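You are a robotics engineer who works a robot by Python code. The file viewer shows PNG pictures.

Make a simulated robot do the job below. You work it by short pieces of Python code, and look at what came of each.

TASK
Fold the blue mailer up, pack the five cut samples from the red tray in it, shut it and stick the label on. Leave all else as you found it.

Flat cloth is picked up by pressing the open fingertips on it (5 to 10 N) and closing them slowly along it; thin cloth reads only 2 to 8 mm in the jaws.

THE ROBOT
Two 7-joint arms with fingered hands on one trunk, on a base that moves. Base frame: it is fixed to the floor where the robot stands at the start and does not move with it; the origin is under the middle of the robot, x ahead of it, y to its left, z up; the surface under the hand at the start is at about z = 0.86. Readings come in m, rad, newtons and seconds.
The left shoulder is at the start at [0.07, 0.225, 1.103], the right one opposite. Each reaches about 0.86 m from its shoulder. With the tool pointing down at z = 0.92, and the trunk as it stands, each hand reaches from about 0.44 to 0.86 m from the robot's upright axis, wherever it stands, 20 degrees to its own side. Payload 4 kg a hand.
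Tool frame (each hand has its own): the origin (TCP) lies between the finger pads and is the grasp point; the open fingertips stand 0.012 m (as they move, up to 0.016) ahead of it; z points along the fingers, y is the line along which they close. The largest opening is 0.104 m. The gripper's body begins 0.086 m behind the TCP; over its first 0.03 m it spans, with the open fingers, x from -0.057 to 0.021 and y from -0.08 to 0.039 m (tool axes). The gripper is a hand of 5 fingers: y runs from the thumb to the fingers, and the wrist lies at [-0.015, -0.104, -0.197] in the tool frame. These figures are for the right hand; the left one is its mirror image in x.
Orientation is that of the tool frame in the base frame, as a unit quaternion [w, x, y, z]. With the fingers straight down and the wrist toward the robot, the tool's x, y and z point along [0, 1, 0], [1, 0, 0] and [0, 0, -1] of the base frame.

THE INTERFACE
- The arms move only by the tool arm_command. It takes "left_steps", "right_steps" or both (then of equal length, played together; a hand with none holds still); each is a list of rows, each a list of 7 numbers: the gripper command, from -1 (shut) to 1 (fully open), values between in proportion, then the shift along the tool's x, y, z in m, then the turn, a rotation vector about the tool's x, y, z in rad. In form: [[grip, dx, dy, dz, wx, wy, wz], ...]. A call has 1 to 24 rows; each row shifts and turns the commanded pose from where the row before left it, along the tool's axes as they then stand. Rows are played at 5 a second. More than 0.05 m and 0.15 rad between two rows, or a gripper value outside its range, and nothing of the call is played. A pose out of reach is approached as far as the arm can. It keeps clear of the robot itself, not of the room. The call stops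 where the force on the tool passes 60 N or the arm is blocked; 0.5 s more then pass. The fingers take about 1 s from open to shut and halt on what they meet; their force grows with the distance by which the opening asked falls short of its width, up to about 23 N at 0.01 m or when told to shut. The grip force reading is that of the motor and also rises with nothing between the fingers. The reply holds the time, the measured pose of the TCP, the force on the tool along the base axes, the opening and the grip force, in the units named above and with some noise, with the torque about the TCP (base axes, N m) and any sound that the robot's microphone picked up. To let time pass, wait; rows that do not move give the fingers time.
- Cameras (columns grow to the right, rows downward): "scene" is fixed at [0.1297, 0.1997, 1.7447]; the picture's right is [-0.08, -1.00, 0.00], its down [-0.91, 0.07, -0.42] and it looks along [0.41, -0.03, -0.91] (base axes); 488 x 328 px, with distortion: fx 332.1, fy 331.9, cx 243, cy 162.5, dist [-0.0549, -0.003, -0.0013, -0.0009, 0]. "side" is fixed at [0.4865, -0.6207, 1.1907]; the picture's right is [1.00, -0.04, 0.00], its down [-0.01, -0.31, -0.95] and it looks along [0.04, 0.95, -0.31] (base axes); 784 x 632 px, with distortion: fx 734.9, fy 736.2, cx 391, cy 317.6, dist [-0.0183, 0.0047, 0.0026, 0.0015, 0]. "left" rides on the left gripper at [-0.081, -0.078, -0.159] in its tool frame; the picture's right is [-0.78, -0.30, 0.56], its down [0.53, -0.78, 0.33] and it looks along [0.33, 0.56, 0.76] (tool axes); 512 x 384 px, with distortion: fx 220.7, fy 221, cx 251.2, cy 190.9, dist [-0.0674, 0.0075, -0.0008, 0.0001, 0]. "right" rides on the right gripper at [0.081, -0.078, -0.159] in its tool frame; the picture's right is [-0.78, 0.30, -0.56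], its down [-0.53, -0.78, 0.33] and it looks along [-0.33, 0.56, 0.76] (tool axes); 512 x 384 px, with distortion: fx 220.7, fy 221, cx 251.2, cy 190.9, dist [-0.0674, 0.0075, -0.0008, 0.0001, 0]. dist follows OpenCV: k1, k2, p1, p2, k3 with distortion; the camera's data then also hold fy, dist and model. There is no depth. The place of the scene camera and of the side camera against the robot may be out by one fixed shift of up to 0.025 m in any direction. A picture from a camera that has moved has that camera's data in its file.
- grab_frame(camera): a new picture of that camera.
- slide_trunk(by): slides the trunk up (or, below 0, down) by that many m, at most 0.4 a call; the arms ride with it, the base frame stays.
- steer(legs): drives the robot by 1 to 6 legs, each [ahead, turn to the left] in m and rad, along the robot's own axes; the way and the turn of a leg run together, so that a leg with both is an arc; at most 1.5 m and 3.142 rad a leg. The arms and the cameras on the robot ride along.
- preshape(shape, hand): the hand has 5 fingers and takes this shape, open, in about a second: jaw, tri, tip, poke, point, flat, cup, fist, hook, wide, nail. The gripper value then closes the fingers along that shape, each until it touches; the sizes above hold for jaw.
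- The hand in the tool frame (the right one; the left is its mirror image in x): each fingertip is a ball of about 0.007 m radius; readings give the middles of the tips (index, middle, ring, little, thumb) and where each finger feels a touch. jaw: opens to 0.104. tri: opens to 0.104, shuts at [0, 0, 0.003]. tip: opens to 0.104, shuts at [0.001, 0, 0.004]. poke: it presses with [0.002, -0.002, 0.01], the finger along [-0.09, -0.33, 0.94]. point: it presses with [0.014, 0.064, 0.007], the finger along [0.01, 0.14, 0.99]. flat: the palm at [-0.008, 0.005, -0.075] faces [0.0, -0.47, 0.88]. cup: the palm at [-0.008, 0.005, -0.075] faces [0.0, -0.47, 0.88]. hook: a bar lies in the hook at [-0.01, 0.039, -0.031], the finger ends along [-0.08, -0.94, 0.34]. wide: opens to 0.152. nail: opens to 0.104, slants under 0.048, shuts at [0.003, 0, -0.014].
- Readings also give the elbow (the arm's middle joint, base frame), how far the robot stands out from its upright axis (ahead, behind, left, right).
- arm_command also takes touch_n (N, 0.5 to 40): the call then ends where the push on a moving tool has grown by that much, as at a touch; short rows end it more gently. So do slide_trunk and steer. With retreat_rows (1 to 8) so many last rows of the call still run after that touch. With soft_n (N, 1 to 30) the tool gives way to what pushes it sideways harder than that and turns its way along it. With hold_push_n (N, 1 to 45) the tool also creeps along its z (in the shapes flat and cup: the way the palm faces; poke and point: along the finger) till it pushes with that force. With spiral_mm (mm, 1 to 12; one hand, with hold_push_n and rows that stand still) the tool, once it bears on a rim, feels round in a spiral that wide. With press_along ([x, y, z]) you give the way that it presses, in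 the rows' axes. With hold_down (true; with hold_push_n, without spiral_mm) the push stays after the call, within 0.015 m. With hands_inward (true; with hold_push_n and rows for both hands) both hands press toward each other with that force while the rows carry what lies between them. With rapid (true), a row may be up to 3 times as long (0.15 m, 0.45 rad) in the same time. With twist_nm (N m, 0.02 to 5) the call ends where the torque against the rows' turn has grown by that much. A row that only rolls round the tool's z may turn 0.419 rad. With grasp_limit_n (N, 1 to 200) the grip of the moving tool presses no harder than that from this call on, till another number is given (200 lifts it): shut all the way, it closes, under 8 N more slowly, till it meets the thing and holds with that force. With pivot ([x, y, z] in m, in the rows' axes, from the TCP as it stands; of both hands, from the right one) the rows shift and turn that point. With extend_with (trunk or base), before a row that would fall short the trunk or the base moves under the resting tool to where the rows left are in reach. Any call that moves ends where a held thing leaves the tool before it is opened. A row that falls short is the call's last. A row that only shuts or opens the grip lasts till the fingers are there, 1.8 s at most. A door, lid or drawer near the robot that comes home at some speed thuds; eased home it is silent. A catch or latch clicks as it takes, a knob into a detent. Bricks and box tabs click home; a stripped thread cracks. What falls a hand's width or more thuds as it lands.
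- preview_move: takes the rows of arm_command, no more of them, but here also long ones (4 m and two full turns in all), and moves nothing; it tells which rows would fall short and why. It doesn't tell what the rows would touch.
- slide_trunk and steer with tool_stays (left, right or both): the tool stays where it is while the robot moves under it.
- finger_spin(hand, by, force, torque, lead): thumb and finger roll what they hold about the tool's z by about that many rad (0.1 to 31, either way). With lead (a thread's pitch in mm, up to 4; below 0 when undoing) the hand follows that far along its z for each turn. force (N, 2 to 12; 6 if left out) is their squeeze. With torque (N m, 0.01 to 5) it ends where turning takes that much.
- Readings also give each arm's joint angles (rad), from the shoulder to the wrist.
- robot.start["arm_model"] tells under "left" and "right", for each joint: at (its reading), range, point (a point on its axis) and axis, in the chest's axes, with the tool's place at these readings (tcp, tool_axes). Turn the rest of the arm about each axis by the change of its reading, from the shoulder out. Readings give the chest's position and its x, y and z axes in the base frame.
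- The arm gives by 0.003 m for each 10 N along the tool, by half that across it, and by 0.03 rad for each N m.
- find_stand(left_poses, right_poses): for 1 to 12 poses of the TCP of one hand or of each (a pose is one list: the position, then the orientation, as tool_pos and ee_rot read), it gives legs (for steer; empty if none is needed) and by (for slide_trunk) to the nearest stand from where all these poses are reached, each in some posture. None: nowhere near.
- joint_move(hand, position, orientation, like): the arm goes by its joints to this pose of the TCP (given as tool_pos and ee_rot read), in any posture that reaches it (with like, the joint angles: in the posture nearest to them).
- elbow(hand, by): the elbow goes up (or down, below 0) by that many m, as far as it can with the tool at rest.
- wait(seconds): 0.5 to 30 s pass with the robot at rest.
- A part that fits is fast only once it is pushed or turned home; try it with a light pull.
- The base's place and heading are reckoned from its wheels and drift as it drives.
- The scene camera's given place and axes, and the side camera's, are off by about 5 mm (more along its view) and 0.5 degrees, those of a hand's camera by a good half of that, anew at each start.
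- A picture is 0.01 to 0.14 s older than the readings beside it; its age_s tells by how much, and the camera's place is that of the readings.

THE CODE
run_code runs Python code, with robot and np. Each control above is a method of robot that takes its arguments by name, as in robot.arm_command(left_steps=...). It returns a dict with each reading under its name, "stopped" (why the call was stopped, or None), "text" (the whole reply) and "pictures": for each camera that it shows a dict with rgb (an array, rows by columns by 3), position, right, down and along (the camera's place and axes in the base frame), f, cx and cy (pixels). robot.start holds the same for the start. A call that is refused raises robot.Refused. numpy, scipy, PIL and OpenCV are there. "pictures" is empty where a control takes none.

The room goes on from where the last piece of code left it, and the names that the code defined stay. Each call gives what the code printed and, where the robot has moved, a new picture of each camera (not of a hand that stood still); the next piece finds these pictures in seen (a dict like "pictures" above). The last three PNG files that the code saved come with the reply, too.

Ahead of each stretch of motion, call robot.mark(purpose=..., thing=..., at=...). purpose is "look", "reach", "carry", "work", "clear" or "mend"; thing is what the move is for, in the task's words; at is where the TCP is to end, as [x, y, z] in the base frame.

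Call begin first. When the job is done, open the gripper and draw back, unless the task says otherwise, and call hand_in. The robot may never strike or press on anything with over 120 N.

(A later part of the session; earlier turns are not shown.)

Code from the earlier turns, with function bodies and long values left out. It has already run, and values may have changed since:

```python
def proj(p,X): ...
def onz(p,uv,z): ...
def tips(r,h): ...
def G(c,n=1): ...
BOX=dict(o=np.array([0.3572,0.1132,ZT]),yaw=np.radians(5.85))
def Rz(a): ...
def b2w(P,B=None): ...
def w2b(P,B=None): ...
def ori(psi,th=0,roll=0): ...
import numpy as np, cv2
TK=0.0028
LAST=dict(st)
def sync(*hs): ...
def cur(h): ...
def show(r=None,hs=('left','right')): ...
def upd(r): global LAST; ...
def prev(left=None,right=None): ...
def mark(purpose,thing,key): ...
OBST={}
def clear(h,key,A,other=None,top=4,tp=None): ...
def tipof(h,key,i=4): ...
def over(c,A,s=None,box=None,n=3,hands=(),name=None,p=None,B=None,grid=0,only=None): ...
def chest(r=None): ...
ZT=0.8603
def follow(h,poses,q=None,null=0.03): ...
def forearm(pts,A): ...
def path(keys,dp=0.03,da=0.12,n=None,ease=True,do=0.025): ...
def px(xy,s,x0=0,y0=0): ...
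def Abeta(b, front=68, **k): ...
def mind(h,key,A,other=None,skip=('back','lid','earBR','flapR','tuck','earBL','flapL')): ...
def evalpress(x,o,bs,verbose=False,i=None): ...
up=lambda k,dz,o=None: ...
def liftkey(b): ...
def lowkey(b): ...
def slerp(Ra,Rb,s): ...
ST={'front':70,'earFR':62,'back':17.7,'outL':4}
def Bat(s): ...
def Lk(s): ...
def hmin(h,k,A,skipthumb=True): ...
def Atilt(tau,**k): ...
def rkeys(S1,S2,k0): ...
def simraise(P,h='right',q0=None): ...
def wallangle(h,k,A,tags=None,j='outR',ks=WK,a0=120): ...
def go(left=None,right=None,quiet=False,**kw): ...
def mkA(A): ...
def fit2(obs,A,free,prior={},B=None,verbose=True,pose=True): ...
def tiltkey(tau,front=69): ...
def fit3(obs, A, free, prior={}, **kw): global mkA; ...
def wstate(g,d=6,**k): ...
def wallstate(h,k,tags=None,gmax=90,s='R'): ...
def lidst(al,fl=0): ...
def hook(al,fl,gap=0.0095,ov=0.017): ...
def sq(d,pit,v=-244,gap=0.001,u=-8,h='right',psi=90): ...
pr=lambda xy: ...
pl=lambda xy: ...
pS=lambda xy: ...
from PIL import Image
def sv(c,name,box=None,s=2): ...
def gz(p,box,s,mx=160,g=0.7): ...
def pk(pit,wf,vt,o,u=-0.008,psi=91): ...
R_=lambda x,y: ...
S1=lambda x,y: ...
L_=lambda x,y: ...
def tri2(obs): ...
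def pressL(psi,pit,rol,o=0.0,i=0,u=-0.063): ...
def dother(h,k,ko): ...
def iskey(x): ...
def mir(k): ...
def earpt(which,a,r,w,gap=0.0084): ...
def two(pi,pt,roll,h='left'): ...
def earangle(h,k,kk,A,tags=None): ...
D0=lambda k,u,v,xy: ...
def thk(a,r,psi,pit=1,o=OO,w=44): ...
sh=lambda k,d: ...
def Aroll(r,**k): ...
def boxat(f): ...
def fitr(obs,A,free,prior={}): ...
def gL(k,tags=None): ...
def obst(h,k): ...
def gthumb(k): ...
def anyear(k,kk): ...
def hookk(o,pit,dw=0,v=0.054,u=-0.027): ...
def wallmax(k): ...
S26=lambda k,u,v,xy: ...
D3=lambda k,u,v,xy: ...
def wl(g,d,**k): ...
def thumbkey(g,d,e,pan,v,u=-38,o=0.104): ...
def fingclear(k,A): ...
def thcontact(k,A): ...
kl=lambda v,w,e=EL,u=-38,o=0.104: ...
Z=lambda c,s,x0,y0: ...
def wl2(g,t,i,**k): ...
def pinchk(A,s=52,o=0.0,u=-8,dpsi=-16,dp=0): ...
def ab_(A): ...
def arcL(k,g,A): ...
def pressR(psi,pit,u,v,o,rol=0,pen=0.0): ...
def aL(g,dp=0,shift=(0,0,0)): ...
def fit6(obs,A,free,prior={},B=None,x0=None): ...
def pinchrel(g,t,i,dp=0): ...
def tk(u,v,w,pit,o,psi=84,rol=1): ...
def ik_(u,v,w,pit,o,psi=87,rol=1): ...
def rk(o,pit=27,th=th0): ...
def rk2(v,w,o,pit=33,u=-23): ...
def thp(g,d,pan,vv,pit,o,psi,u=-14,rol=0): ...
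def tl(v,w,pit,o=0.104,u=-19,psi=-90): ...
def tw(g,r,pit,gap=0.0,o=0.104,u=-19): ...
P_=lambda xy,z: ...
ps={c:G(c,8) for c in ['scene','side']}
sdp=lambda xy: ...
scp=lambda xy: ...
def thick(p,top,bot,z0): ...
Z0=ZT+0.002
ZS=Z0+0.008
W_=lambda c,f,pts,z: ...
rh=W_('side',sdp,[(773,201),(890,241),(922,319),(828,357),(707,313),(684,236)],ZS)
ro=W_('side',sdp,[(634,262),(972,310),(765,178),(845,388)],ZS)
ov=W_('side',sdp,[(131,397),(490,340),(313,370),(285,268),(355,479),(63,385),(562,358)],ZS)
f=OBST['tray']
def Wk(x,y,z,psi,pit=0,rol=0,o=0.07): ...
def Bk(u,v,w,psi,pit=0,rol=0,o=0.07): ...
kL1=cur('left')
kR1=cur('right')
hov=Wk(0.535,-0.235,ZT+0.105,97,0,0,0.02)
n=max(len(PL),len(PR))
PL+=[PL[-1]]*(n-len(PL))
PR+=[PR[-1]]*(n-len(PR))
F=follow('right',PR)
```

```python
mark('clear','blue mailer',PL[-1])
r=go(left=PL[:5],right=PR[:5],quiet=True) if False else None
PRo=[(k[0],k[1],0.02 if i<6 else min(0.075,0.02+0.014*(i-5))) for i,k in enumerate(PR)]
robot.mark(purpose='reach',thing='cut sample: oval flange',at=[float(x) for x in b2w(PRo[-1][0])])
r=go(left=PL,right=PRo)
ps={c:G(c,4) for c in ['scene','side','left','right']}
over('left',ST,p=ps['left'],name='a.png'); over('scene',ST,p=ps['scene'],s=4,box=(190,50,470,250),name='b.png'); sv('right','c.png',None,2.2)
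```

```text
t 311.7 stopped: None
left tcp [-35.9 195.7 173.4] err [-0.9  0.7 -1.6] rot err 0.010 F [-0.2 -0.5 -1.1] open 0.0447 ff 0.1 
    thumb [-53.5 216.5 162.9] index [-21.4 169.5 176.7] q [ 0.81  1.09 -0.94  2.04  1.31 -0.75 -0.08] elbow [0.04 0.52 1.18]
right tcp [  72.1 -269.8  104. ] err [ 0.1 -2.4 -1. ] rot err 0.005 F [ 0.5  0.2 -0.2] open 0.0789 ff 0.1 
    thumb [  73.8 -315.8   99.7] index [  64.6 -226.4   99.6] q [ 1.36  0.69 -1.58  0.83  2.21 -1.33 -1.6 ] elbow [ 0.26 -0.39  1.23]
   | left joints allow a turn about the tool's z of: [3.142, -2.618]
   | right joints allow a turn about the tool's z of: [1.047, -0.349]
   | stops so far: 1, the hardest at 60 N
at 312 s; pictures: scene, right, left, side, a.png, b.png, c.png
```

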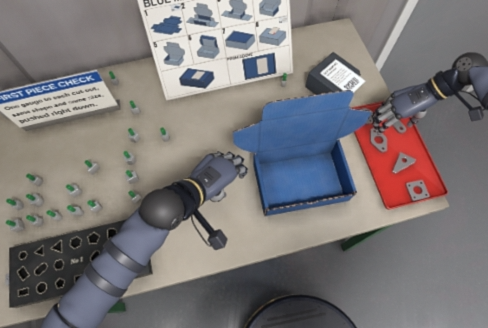

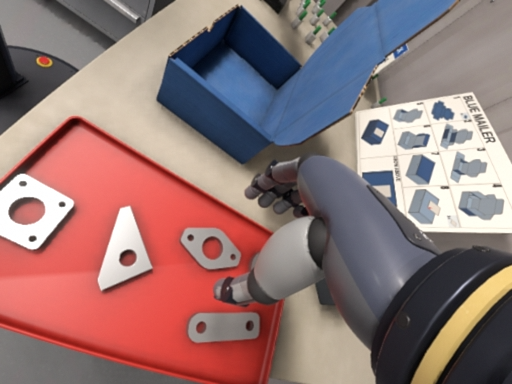

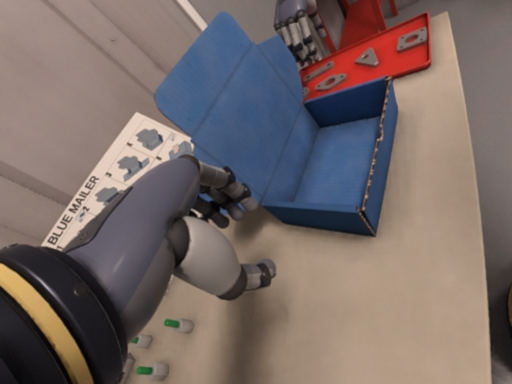

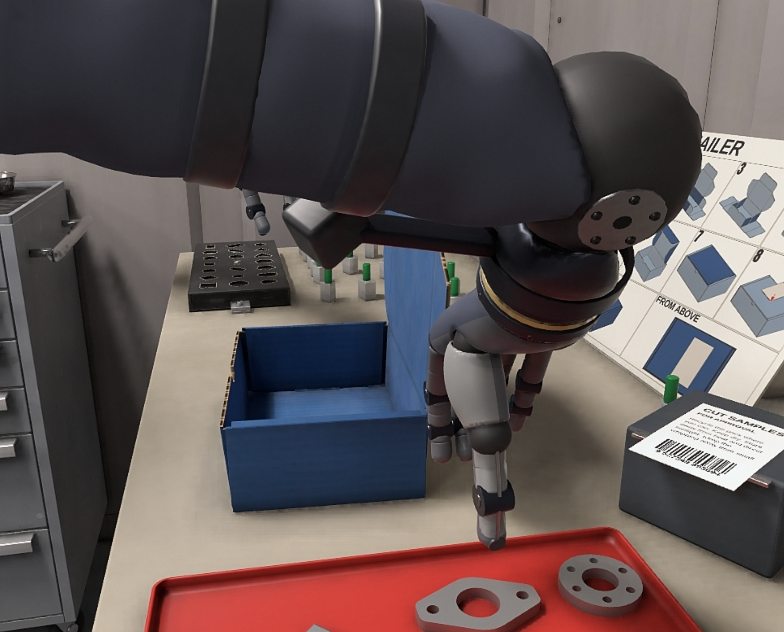

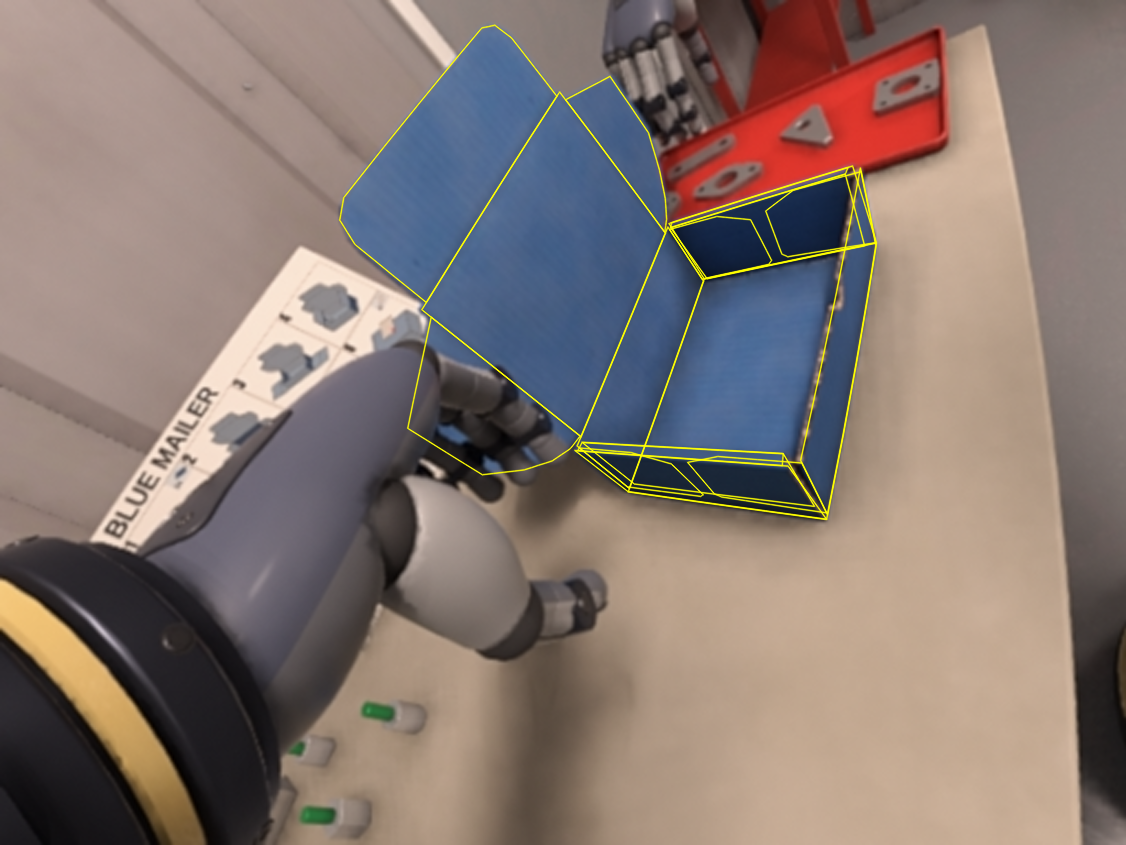

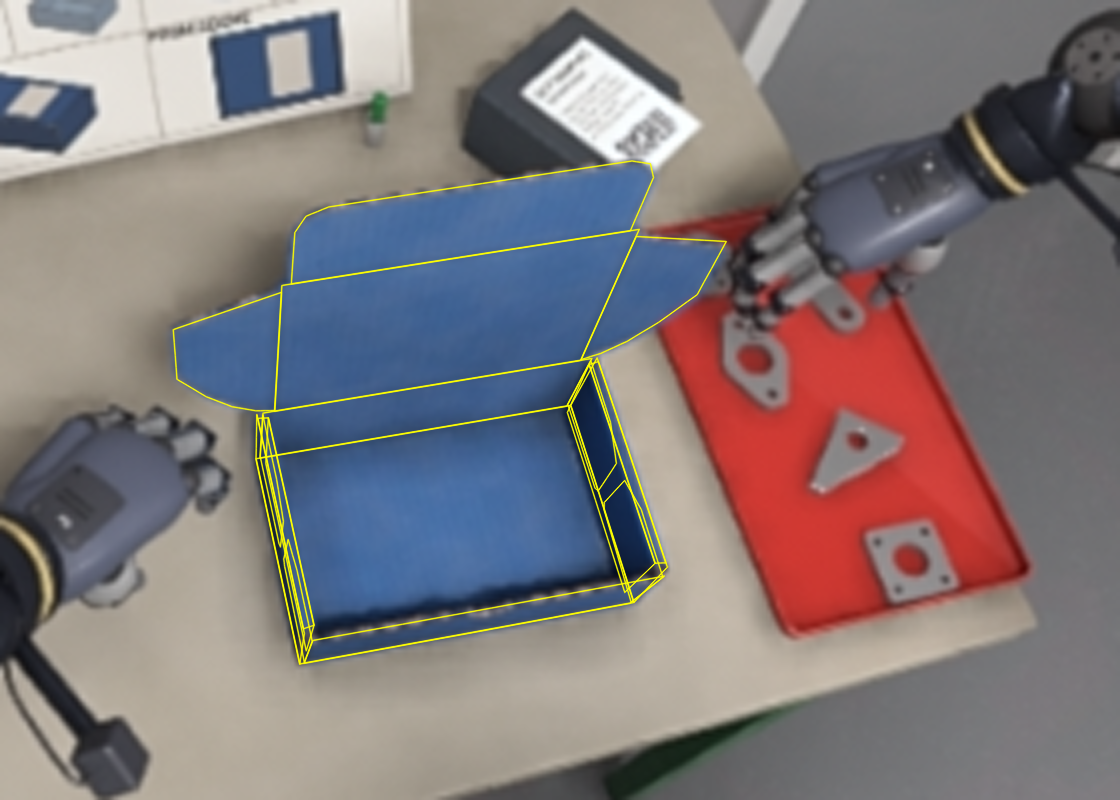

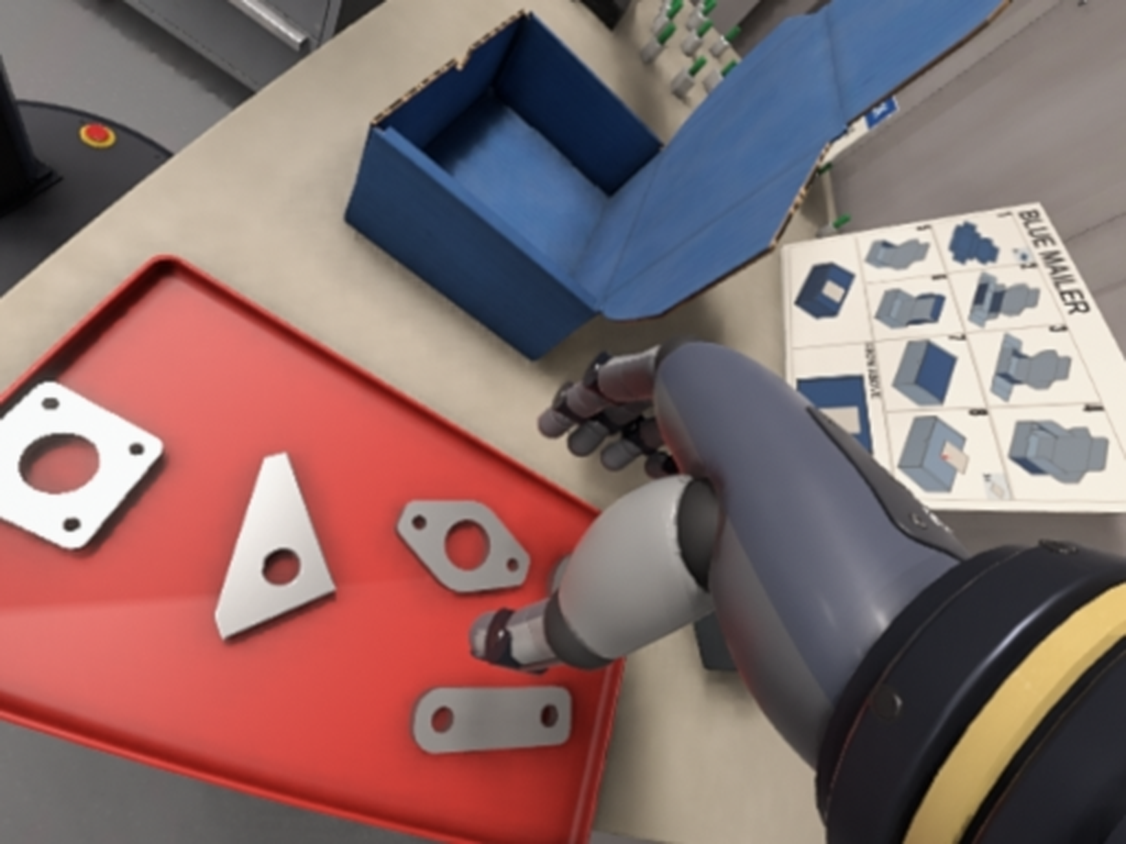

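```python
rp=lambda xy:px(xy,2.2); s4=lambda xy:px(xy,4,190,50)
print('oval',W_('right',rp,[(419,522),(512,565),(467,545)],ZS))
print('link',W_('right',rp,[(442,719),(549,716),(412,720),(572,712),(495,687),(495,750)],ZS))
tri_=W_('right',rp,[(264,457),(286,453),(335,590),(224,637),(215,619),(281,566)],ZS); print('tri',tri_)
print('square',W_('right',rp,[(50,403),(136,449),(71,524),(60,463),(47,380),(165,444),(77,550)],ZS))
print('scene: tri',W_('scene',s4,[(858,440),(841,407),(905,441),(816,492)],ZS),'sq',W_('scene',s4,[(911,561)],ZS),'oval',W_('scene',s4,[(755,359),(772,392)],ZS))
print('tray corner',W_('right',rp,[(165,252)],ZT+0.013),'box corners',w2b(W_('right',rp,[(345,216),(534,360)],ZT))*1e3)
# triangulate oval holes between side and hand camera for the height
for a,b in [((131,397),(419,522)),((490,340),(512,565))]:
    print(tri2(ps['side'],sdp(a),ps['right'],rp(b)) if 'tri2' in globals() else '')
print(LAST['right_fingertips'])
```

```text
oval [[ 0.5146 -0.2326  0.8703]
 [ 0.5736 -0.2224  0.8703]
 [ 0.5441 -0.2279  0.8703]]
link [[ 0.576  -0.3066  0.8703]
 [ 0.6326 -0.2811  0.8703]
 [ 0.5625 -0.313   0.8703]
 [ 0.646  -0.2733  0.8703]
 [ 0.5952 -0.2822  0.8703]
 [ 0.6097 -0.3075  0.8703]]
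tri [[ 0.4353 -0.2503  0.8703]
 [ 0.4415 -0.2427  0.8703]
 [ 0.4986 -0.2822  0.8703]
 [ 0.4717 -0.3203  0.8703]
 [ 0.4644 -0.3164  0.8703]
 [ 0.4725 -0.2858  0.8703]]
square [[ 0.3588 -0.2827  0.8703]
 [ 0.3947 -0.2785  0.8703]
 [ 0.399  -0.3144  0.8703]
 [ 0.3792 -0.2988  0.8703]
 [ 0.3509 -0.2762  0.8703]
 [ 0.4012 -0.2702  0.8703]
 [ 0.4074 -0.3207  0.8703]]
scene: tri [[ 0.4757 -0.2882  0.8703]
 [ 0.5028 -0.283   0.8703]
 [ 0.4719 -0.3231  0.8703]
 [ 0.4383 -0.2462  0.8703]] sq [[ 0.3812 -0.3003  0.8703]] oval [[ 0.5473 -0.2287  0.8703]
 [ 0.5192 -0.2345  0.8703]]
tray corner [[ 0.3354 -0.1991  0.8733]] box corners [[ -80.9318 -112.7925    0.    ]
 [  74.7565 -115.4287    0.    ]]
Traceback (most recent call last):
  File "code241", line 10, in <module>
    print(tri2(ps['side'],sdp(a),ps['right'],rp(b)) if 'tri2' in globals() else '')
          ~~~~^^^^^^^^^^^^^^^^^^^^^^^^^^^^^^^^^^^^^
TypeError: tri2() takes 1 positional argument but 4 were given
at 312 s; pictures: none, as the robot has not moved
```

```python
def slab(c,psi,half):
    c=np.array(c); R=Rz(np.radians(psi)); half=np.array(half)
    def f(W):
        q=np.abs((W-c)@R)-half; return np.linalg.norm(np.maximum(q,0),axis=1)+np.minimum(q.max(1),0)
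    return f
tc=np.array([[0.6876,-0.3367],[0.363,-0.3831],[0.334,-0.199],[0.660,-0.152]]); TC=tc.mean(0); TPS=8.2; print(TC)
def tray_obst(TC,TPS):
    R=Rz(np.radians(TPS)); c=np.r_[TC,ZT+0.0065]
    rims=[slab(c+R@[0,s*0.092,0],TPS,[0.166,0.003,0.0065]) for s in(1,-1)]+[slab(c+R@[s*0.163,0,0],TPS,[0.003,0.095,0.0065]) for s in(1,-1)]
    return lambda W:np.min([f(W) for f in rims],axis=0)
TRAY0=OBST['tray']; OBST['tray']=tray_obst(TC,TPS)
f=OBST['label']; print({n:np.round(c.cell_contents,3) for n,c in zip(f.__code__.co_freevars,f.__closure__)})
def gk(x,y,psi,o,rol=0,pit=0,xoff=0.0025,floor=None,h=0.0):
    "grasp key: the thing's middle lies xoff toward the middle finger; lowest tip h over the floor"
    k=Wk(x,y,ZT,psi,pit,rol,o); k=(k[0]+k[1]@[xoff,0,0],k[1],o); lo=min(tipof('right',k,i)[2] for i in range(5))
    return up(k,(Z0-ZT if floor is None else floor)+0.007+h-lo)
def pkB(u,v,psi,o,rol=0,pit=0,xoff=0.0025,floor=TK,h=0.0):
    W=b2w([u/1e3,v/1e3,0]); return gk(W[0],W[1],psi+np.degrees(BOX['yaw']),o,rol,pit,xoff,floor,h)
for rol in (-12,12): k=gk(0.632,-0.207,108,0.068,rol); print(rol,[round(tipof('right',k,i)[2]*1e3,1) for i in range(5)])
GR={'oval':gk(0.5465,-0.227,100,0.067),'square':gk(0.380,-0.2995,96.5,0.066),'link':gk(0.607,-0.295,114,0.044),'tri':gk(0.4785,-0.292,23.5,0.062)}
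for nm,k in GR.items():
    q,e,pts=follow('right',path([cur('right'),k]))[-1]; print(nm,np.round(b2w(k[0]),4),clear('right',k,ST,top=6),np.round(q,2),round(e,4))
for psi,rol in [(96,-12),(108,-12),(108,-8),(112,-10),(96,12),(108,12)]:
    k=gk(0.632,-0.207,psi,0.068,rol,xoff=0.004); q,e,pts=follow('right',path([cur('right'),k]))[-1]; print('ring',psi,rol,clear('right',k,ST,top=7),np.round(q,2),round(e,4))
```

```text
[ 0.5111 -0.2677]
{'R': array([[ 0.772, -0.636,  0.   ],
       [ 0.636,  0.772,  0.   ],
       [ 0.   ,  0.   ,  1.   ]]), 'c': array([ 0.712, -0.16 ,  0.935]), 'half': array([0.03 , 0.04 , 0.004])}
-12 [np.float64(9.0), np.float64(11.9), np.float64(19.3), np.float64(38.6), np.float64(11.2)]
12 [np.float64(13.2), np.float64(9.0), np.float64(9.5), np.float64(22.5), np.float64(12.9)]
oval [ 0.544  -0.2274  0.8733] table/middle3 -1 tray/middle3 1 flapR/middle1 60 outR/middle1 75 earBR/middle1 79 label/little1 79 [ 1.19  0.41 -1.41  0.31  2.1  -1.42 -1.91] 0.0
square [ 0.3775 -0.2998  0.8733] table/middle3 -1 tray/index3 11 outR/middle1 131 earFR/middle1 134 topR/middle1 135 front/middle1 136 [ 0.99  1.15 -1.44  1.46  2.1  -1.05 -1.59] 0.0
link [ 0.6047 -0.296   0.8733] table/middle3 -1 tray/thumb3 9 label/little1 77 disp/little1 111 flapR/middle1 135 flapR/little3 163 [ 1.25  0.49 -1.48  0.35  2.13 -1.55 -2.12] 0.0993
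tri [ 0.4775 -0.2897  0.8733] table/middle3 -1 tray/little3 37 flapR/index1 128 outR/cam 155 topR/cam 156 front/cam 159 [ 1.13  1.12 -1.65  1.61  1.04 -0.49  0.46] 0.0
ring 96 -12 tray/index3 -4 table/index3 -0 label/little2 3 disp/little2 36 flapR/palm 76 outR/index1 100 earBR/index1 102 [ 1.19  0.4  -1.35  0.35  2.11 -1.19 -1.95] 0.0361
ring 108 -12 tray/middle3 -4 table/index3 -0 label/little2 10 disp/little2 41 flapR/index1 77 outR/index1 98 earBR/index1 100 [ 1.24  0.25 -1.39  0.05  2.15 -1.4  -2.23] 0.0554
ring 108 -8 tray/middle3 -5 table/index3 -0 label/little1 6 disp/little2 39 flapR/index1 79 outR/index1 99 earBR/index1 101 [ 1.24  0.25 -1.42  0.05  2.15 -1.44 -2.18] 0.068
ring 112 -10 tray/middle3 -4 table/index3 -0 label/little1 11 disp/little2 42 flapR/index1 79 outR/index1 98 earBR/middle1 101 [ 1.24  0.25 -1.42  0.05  2.15 -1.46 -2.25] 0.0691
ring 96 12 label/little1 -10 tray/middle3 -5 table/middle3 -1 disp/little1 21 flapR/index1 99 outR/index2 111 outR/index3 111 [ 1.26  0.26 -1.52  0.1   2.21 -1.5  -1.77] 0.1163
ring 108 12 label/little1 -10 tray/ring3 -8 table/middle3 -1 disp/little1 24 flapR/index1 94 outR/index1 105 outR/index3 107 [ 1.28  0.36 -1.52  0.35  2.16 -1.56 -1.8 ] 0.1405
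at 312 s; pictures: none, as the robot has not moved
```

```python
RNG=np.array(robot.start['arm_model']['right']['range'])
RNGs={h:np.array(robot.start['arm_model'][h]['range']) for h in ('left','right')}
def stand_shift(k,dx,dz,dy=0):
    c,Rc=chest(); return (w2b(b2w(k[0])-Rc@[dx,dy,0]-[0,0,dz]),k[1],k[2])
def reach(h,keys,dx=0,dz=0,dy=0,start=None):
    P=path([start or cur(h)]+[stand_shift(k,dx,dz,dy) for k in keys],dp=0.03,da=0.12); F=follow(h,P)
    q=F[-1][0]; m=np.min(np.minimum(q-RNGs[h][:,0],RNGs[h][:,1]-q)[[0,1,2,4,5,6]])
    return 'e%.3f el%.2f m%.2f q6 %.2f'%(max(f[1] for f in F),q[3],m,q[5])
T={'ring':('right',[gk(0.632,-0.207,105,0.068,-12)]),'link':('right',[GR['link']]),'oval':('right',[GR['oval']]),'square':('right',[GR['square']]),'tri':('right',[GR['tri']]),
 'pl oval':('right',[pkB(-10,42,90,0.06)]),'pl sq':('right',[pkB(-38,-30,90,0.06)]),'pl tri':('right',[Bk(0,40,100,40),pkB(5,42,12,0.06)]),
 'tuckR20':('right',[Bk(0,0,250,40),Bk(77,30,272,10,20)]),'tuckR75':('right',[Bk(0,0,250,40),Bk(77,30,272,10,20),Bk(30,30,235,10,75)]),
 'tuckL20':('left',[Bk(77,-30,272,-10,20)]),'tuckL75':('left',[Bk(77,-30,272,-10,20),Bk(30,-30,235,-10,75)]),
 'flapL':('left',[Bk(30,160,170,0,20),Bk(-25,80,170,0,20)]),'flapR':('right',[Bk(0,-200,200,40),Bk(30,-160,170,0,20),Bk(-25,-80,170,0,20)]),
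 'insert':('right',[Bk(0,-200,200,40),Bk(-60,0,110,0,35)]),'label':('right',[Wk(0.69,-0.18,0.936,40,70)])}
for dx,dz in [(0,-0.15),(0.05,-0.12),(0.08,-0.08),(0.08,-0.15),(0.11,-0.08),(0.11,0)]:
    print('=====',dx,dz)
    for nm,(h,ks) in T.items(): print('  %-8s'%nm,reach(h,ks,dx,dz))
print([l for l in LAST['text'].split('\n') if l.startswith(('stands','robot x','trunk'))])
```

```text
===== 0 -0.15
  ring     e0.017 el0.05 m0.45 q6 -1.56
  link     e0.064 el0.05 m0.18 q6 -1.83
  oval     e0.000 el0.80 m0.54 q6 -1.46
  square   e0.000 el1.66 m0.74 q6 -1.27
  tri      e0.000 el1.81 m0.98 q6 -0.81
  pl oval  e0.000 el1.48 m0.83 q6 -1.00
  pl sq    e0.000 el1.68 m1.01 q6 -0.99
  pl tri   e0.000 el1.76 m0.74 q6 -1.24
  tuckR20  e0.000 el1.67 m0.78 q6 -1.23
  tuckR75  e0.000 el2.10 m0.37 q6 -1.64
  tuckL20  e0.000 el1.57 m0.43 q6 -1.58
  tuckL75  e0.000 el2.00 m0.50 q6 -1.51
  flapL    e0.000 el2.20 m0.15 q6 -1.85
  flapR    e0.000 el2.27 m0.46 q6 -1.55
  insert   e0.000 el2.33 m0.13 q6 -1.88
  label    e0.000 el0.83 m0.57 q6 -0.80
===== 0.05 -0.12
  ring     e0.000 el0.73 m0.67 q6 -1.34
  link     e0.016 el0.05 m0.19 q6 -1.82
  oval     e0.000 el1.13 m0.69 q6 -1.32
  square   e0.000 el1.82 m0.76 q6 -1.16
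  tri      e0.000 el1.97 m0.97 q6 -0.74
  pl oval  e0.000 el1.68 m0.90 q6 -0.91
  pl sq    e0.000 el1.86 m1.00 q6 -0.90
  pl tri   e0.000 el1.92 m0.67 q6 -1.34
  tuckR20  e0.000 el1.89 m0.68 q6 -1.32
  tuckR75  e0.000 el2.21 m0.19 q6 -1.81
  tuckL20  e0.000 el1.79 m0.32 q6 -1.69
  tuckL75  e0.000 el2.10 m0.33 q6 -1.68
  flapL    e0.000 el2.36 m0.04 q6 -1.97
  flapR    e0.000 el2.44 m0.33 q6 -1.68
  insert   e0.032 el2.42 m0.02 q6 -1.99
  label    e0.000 el1.07 m0.55 q6 -0.75
===== 0.08 -0.08
  ring     e0.000 el0.92 m0.74 q6 -1.23
  link     e0.000 el0.41 m0.33 q6 -1.68
  oval     e0.000 el1.25 m0.74 q6 -1.23
  square   e0.000 el1.88 m0.77 q6 -1.04
  tri      e0.000 el2.02 m0.95 q6 -0.64
  pl oval  e0.000 el1.75 m0.92 q6 -0.83
  pl sq    e0.000 el1.93 m0.96 q6 -0.83
  pl tri   e0.000 el1.97 m0.60 q6 -1.40
  tuckR20  e0.000 el2.03 m0.61 q6 -1.40
  tuckR75  e0.000 el2.23 m0.12 q6 -1.88
  tuckL20  e0.000 el1.93 m0.25 q6 -1.75
  tuckL75  e0.000 el2.12 m0.29 q6 -1.72
  flapL    e0.016 el2.44 m0.02 q6 -1.99
  flapR    e0.025 el2.49 m0.22 q6 -1.78
  insert   e0.086 el2.42 m0.02 q6 -1.99
  label    e0.000 el1.10 m0.53 q6 -0.80
===== 0.08 -0.15
  ring     e0.000 el1.01 m0.71 q6 -1.30
  link     e0.000 el0.59 m0.27 q6 -1.73
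  oval     e0.000 el1.33 m0.67 q6 -1.33
  square   e0.000 el1.95 m0.74 q6 -1.19
  tri      e0.000 el2.10 m1.00 q6 -0.81
  pl oval  e0.000 el1.82 m0.94 q6 -0.92
  pl sq    e0.000 el2.00 m1.01 q6 -0.93
  pl tri   e0.000 el2.03 m0.60 q6 -1.41
  tuckR20  e0.000 el1.95 m0.64 q6 -1.37
  tuckR75  e0.000 el2.33 m0.05 q6 -1.96
  tuckL20  e0.000 el1.85 m0.27 q6 -1.74
  tuckL75  e0.000 el2.21 m0.13 q6 -1.87
  flapL    e0.000 el2.43 m0.04 q6 -1.97
  flapR    e0.017 el2.49 m0.27 q6 -1.73
  insert   e0.091 el2.49 m0.02 q6 -1.99
  label    e0.000 el1.31 m0.55 q6 -0.63
===== 0.11 -0.08
  ring     e0.000 el1.12 m0.75 q6 -1.16
  link     e0.000 el0.77 m0.43 q6 -1.58
  oval     e0.000 el1.41 m0.78 q6 -1.19
  square   e0.000 el1.97 m0.78 q6 -1.00
  tri      e0.000 el2.12 m0.94 q6 -0.63
  pl oval  e0.000 el1.86 m0.94 q6 -0.82
  pl sq    e0.000 el2.04 m0.94 q6 -0.81
  pl tri   e0.000 el2.05 m0.53 q6 -1.48
  tuckR20  e0.000 el2.13 m0.55 q6 -1.46
  tuckR75  e0.011 el2.29 m0.10 q6 -1.90
  tuckL20  e0.000 el2.02 m0.18 q6 -1.82
  tuckL75  e0.000 el2.18 m0.16 q6 -1.84
  flapL    e0.025 el2.49 m0.02 q6 -1.99
  flapR    e0.083 el2.49 m0.13 q6 -1.88
  insert   e0.162 el2.47 m0.02 q6 -1.99
  label    e0.000 el1.25 m0.53 q6 -0.76
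===== 0.11 0
  ring     e0.000 el0.95 m0.78 q6 -1.12
  link     e0.000 el0.50 m0.46 q6 -1.55
  oval     e0.000 el1.26 m0.79 q6 -1.11
  square   e0.000 el1.83 m0.78 q6 -0.85
  tri      e0.000 el1.97 m0.97 q6 -0.49
  pl oval  e0.000 el1.73 m0.90 q6 -0.72
  pl sq    e0.000 el1.90 m0.90 q6 -0.71
  pl tri   e0.000 el1.91 m0.60 q6 -1.41
  tuckR20  e0.000 el2.16 m0.49 q6 -1.51
  tuckR75  e0.000 el2.12 m0.22 q6 -1.79
  tuckL20  e0.000 el2.05 m0.22 q6 -1.78
  tuckL75  e0.000 el2.01 m0.41 q6 -1.60
  flapL    e0.000 el2.45 m0.11 q6 -1.89
  flapR    e0.032 el2.49 m0.17 q6 -1.83
  insert   e0.099 el2.29 m0.09 q6 -1.92
  label    e0.000 el0.93 m0.51 q6 -0.98
['trunk travel left (down, up): [-0.779, 0.161]', 'robot x, y, heading: [-0.1081, -0.0071, 0.099]', 'stands out: [0.679, 0.27, 0.587, 0.484]']
at 312 s; pictures: none, as the robot has not moved
```

```python
robot.mark(purpose='reach',thing='cut samples in the red tray',at=[float(x) for x in b2w(GR['oval'][0])])
r=upd(robot.steer(legs=[[0.11,0]],tool_stays='both')); show(r); print([l for l in r['text'].split('\n') if l.startswith(('stands','robot x','trunk','chest'))])
sync('left','right')
ps={c:G(c,4) for c in ['scene','side','left','right']}
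over('left',ST,p=ps['left'],name='a.png'); sv('right','c.png',None,2.2)
```

```text
t 314.8 stopped: None
left tcp [-38.6 195.9 174. ] err [-3.6  0.9 -1. ] rot err 0.010 F [ 1.1  0.2 -0.4] open 0.0447 ff 0.0 
    thumb [-56.3 216.7 163.5] index [-24.2 169.7 177.3] q [ 0.62  1.36 -0.92  2.4   1.08 -0.62  0.2 ] elbow [0.07 0.56 1.22]
right tcp [  71.1 -266.4  104.4] err [-1.   1.  -0.6] rot err 0.002 F [-0.2 -0.2 -0.1] open 0.0789 ff 0.1 
    thumb [  72.9 -312.4  100. ] index [  63.3 -223.   100.1] q [ 1.35  1.06 -1.64  1.47  2.15 -1.12 -1.41] elbow [ 0.29 -0.47  1.24]
   | stops so far: 1, the hardest at 60 N
['trunk travel left (down, up): [-0.78, 0.16]', 'robot x, y, heading: [0.0036, 0.0064, 0.102]', 'stands out: [0.569, 0.27, 0.616, 0.568]', 'chest position: [-0.0007, 0.0054, 1.2851]', 'chest axes: [[0.9948, 0.1023, -0.0002], [-0.1023, 0.9948, -0.0001], [0.0002, 0.0001, 1.0]]']
at 315 s; pictures: scene, side, a.png, c.png
```

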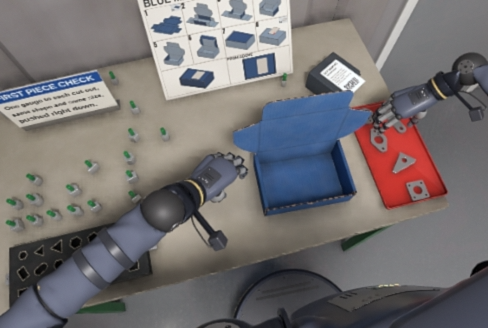

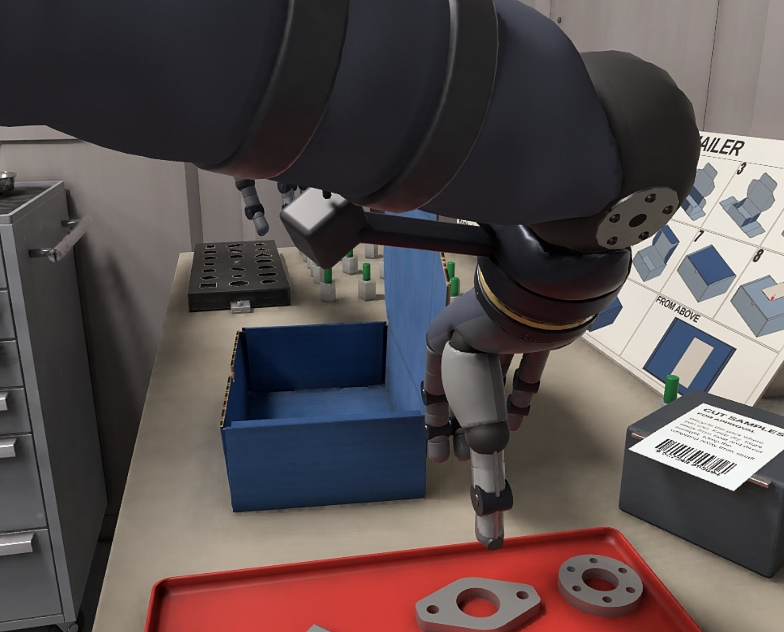

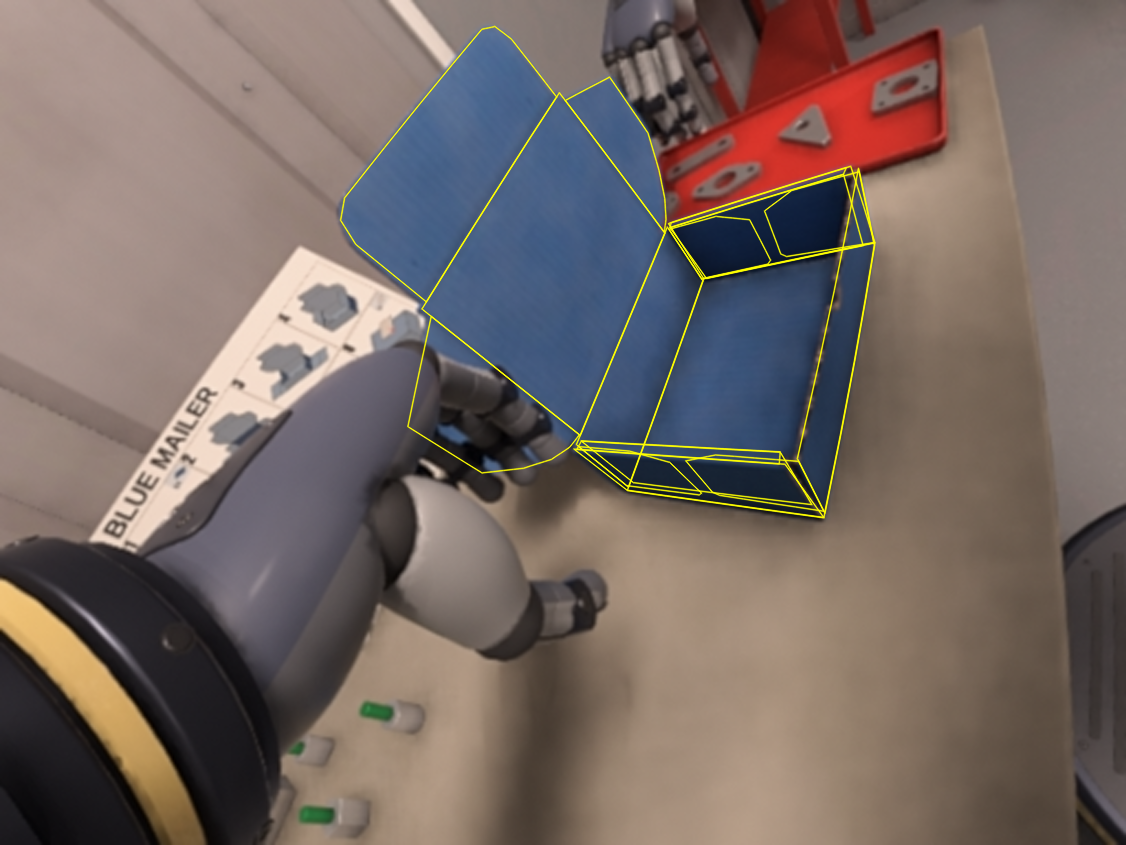

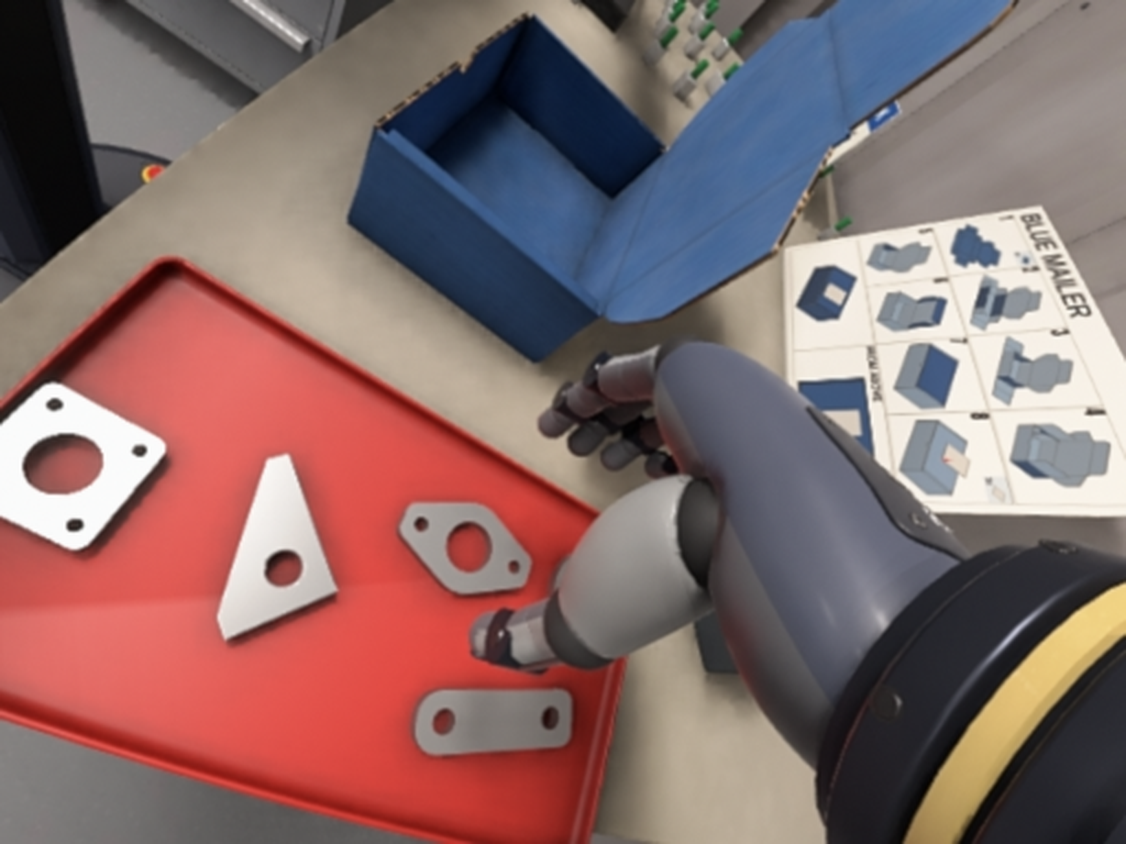

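```python
print('oval',W_('right',rp,[(421,524),(514,567),(469,547)],ZS))
g=gk(0.5455,-0.228,100,0.064)
P=path([cur('right'),up(g,0.055),up(g,0.016)],dp=0.025)
robot.mark(purpose='reach',thing='cut sample: oval flange',at=[float(x) for x in b2w(g[0])])
r=go(right=P)
ps={c:G(c,3) for c in ['side','right']}
def dots(c,pts,name,box=None,s=2.2,col=(255,255,0)):
    from PIL import ImageDraw
    p=ps[c]; box=box or (0,0,p['rgb'].shape[1],p['rgb'].shape[0])
    im=Image.fromarray(np.clip(p['rgb'],0,255).astype(np.uint8)).crop(box); im=im.resize((int(im.width*s),int(im.height*s)),Image.BICUBIC); d=ImageDraw.Draw(im)
    for P_ in pts:
        uv=proj(p,np.array(P_,float))[0]; x,y=(uv[0]-box[0]+0.5)*s-0.5,(uv[1]-box[1]+0.5)*s-0.5; d.ellipse([x-3,y-3,x+3,y+3],outline=col)
    im.save(name)
tp=tips(LAST,'right')
dots('right',list(tp)+[[0.5455,-0.228,ZS],[0.516,-0.2332,ZS],[0.575,-0.2228,ZS]],'a.png',(160,140,340,340),5)
dots('side',list(tp)+[[0.5455,-0.228,ZS]],'b.png',(380,480,680,632),3.5)
```

```text
oval [[ 0.5141 -0.2323  0.8703]
 [ 0.5731 -0.2217  0.8703]
 [ 0.5436 -0.2274  0.8703]]
t 316.2 stopped: None
right tcp [  80.7 -263.3   29. ] err [-0.  -1.7  0. ] rot err 0.003 F [-0.7  0.2 -0.6] open 0.0659 ff 7.4 
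    thumb [  83.8 -303.    25.1] index [  71.5 -227.1   24.7] q [ 1.2   0.94 -1.62  1.28  2.16 -1.08 -1.58] elbow [ 0.32 -0.44  1.21]
   | right joints allow a turn about the tool's z of: [0.698, -1.92]
   | stops so far: 1, the hardest at 60 N
at 316 s; pictures: scene, right, side, a.png, b.png
```

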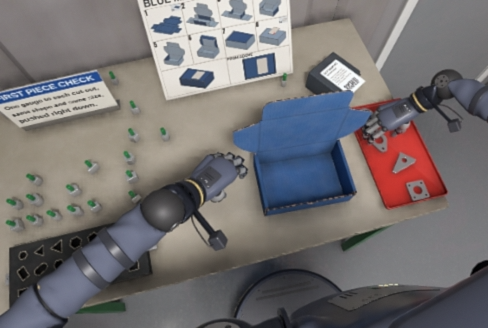

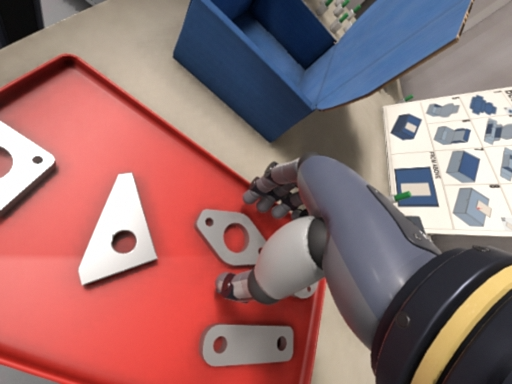

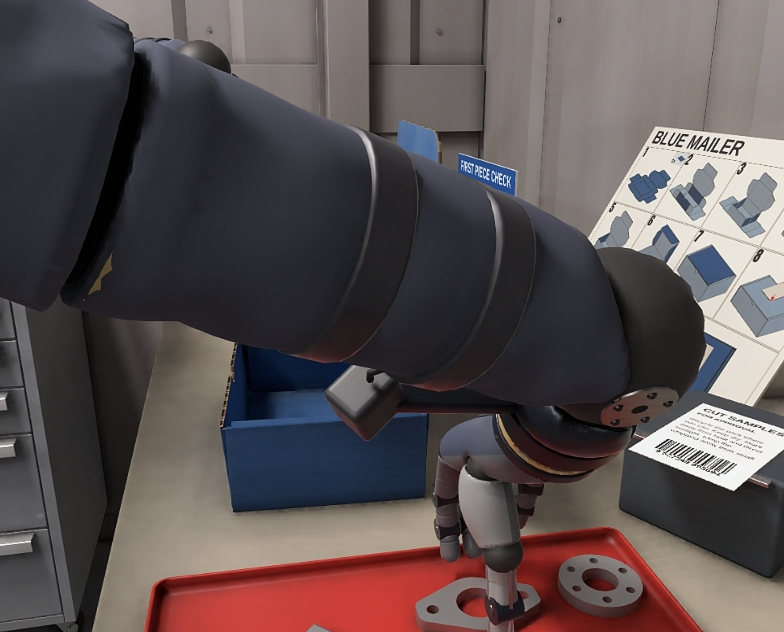

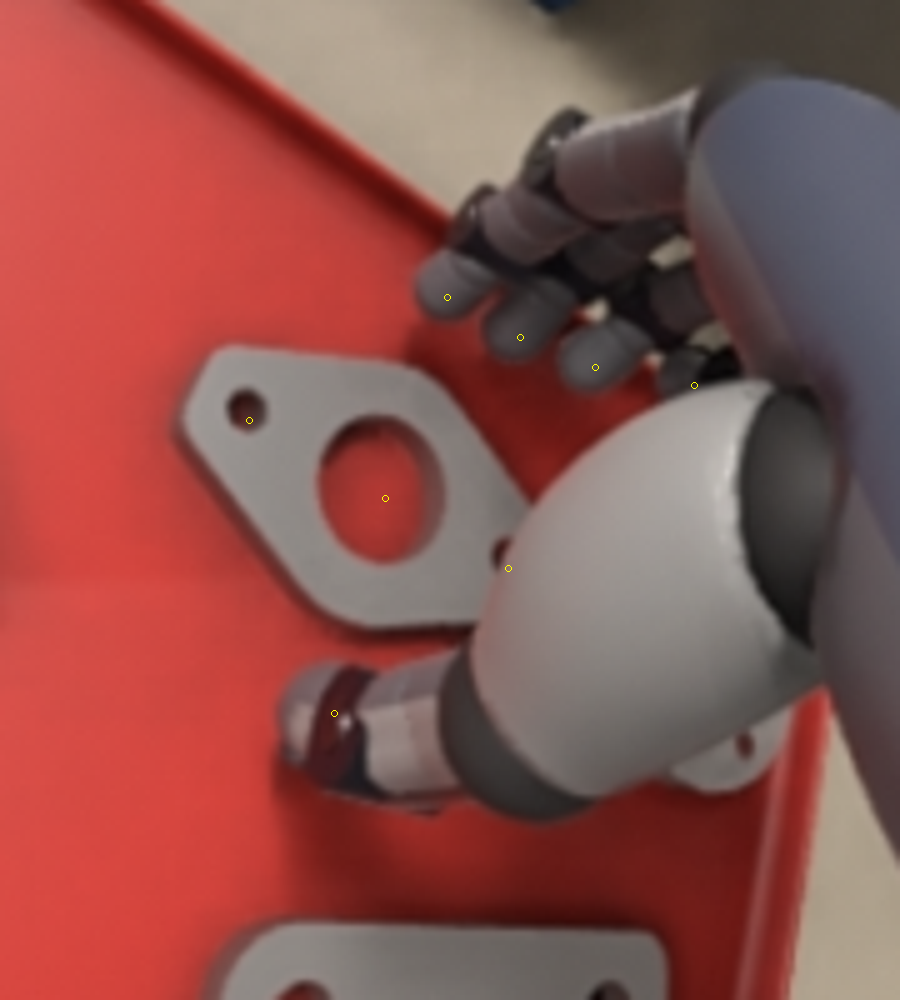

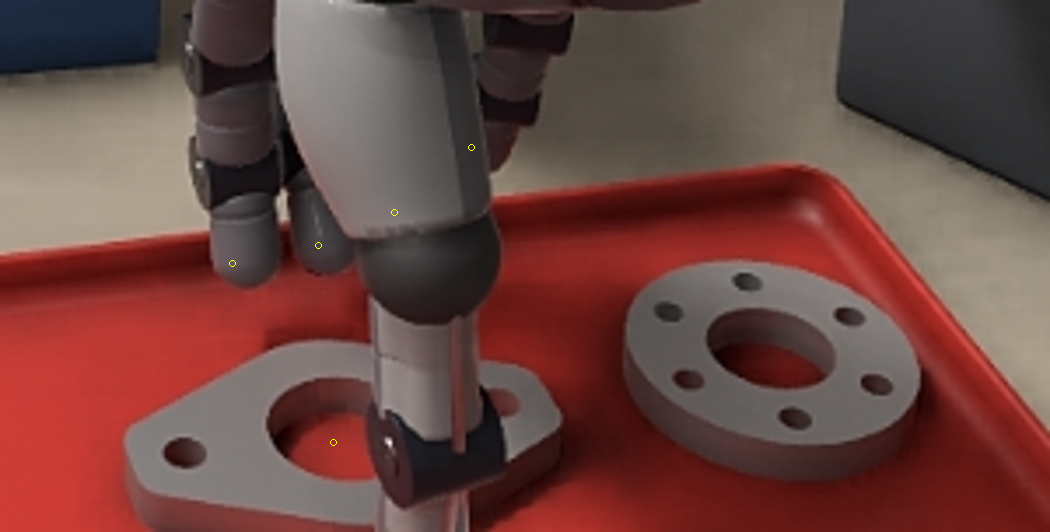

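```python
r=go(right=[up(g,0.008),up(g,0.003),up(g,0.0),up(g,-0.002),up(g,-0.004)],touch_n=2.5)
print('tips w',np.round(w2b(tips(r,'right'))[:,2]*1e3,1))
k=cur('right')
r=go(right=[(k[0],k[1],0.0)]); print(r['right_fingertips'])
ps={c:G(c,3) for c in ['side','right']}
sv('right','a.png',(160,140,340,340),5); sv('side','b.png',(380,480,680,632),3.5)
```

```text
t 317.5 stopped: stopped in row 4 (right hand): the force on the tool changed by as much as was asked; the commanded pose now lies on the row's line, as far along as the tool got
right tcp [  80.7 -261.7   15.3] err [0. 0. 0.] rot err 0.000 F [-0.4 -0.9  0.8] open 0.0633 ff 0.0 
    thumb [  82.9 -302.    12. ] index [  72.1 -223.7   11.1] q [ 1.19  0.92 -1.64  1.25  2.18 -1.06 -1.61] elbow [ 0.32 -0.44  1.2 ]
   | right_touch: [-, [-0.0072, 0.0392, 0.0123], -, -, -]
   | right joints allow a turn about the tool's z of: [0.698, -1.92]
   | stops so far: 1, the hardest at 60 N
   | stopped in row 4 (right hand): the force on the tool changed by as much as was asked; the commanded pose now lies on the row's line, as far along as the tool got
tips w [11.1 11.3 15.5 27.5 12. ]
t 318.8 stopped: None
right tcp [  81.4 -263.3   16.8] err [ 0.7 -1.6  1.5] rot err 0.002 F [ 0.2 -1.5  2. ] open 0.0426 ff 22.9 
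    thumb [  83.3 -292.2   13.9] index [  73.1 -234.5   12.8] q [ 1.19  0.92 -1.64  1.25  2.18 -1.06 -1.61] elbow [ 0.32 -0.44  1.2 ]
   | left_mean force: [-0.03, 0.17, 0.26]
   | right_mean force: [-0.29, 0.04, 0.51]
   | right_touch: [[0.0052, 0.0238, 0.0042], [-0.0104, 0.0241, 0.0042], -, -, [-0.0011, -0.0237, 0.0053]]
   | right joints allow a turn about the tool's z of: [0.698, -1.92]
   | stops so far: 1, the hardest at 60 N
[[0.0062, 0.0293, 0.004], [-0.0112, 0.0291, 0.0049], [-0.0268, 0.0236, 0.0005], [-0.0422, 0.0257, -0.0113], [0.0003, -0.029, 0.003]]
at 319 s; pictures: scene, right, side, a.png, b.png
```

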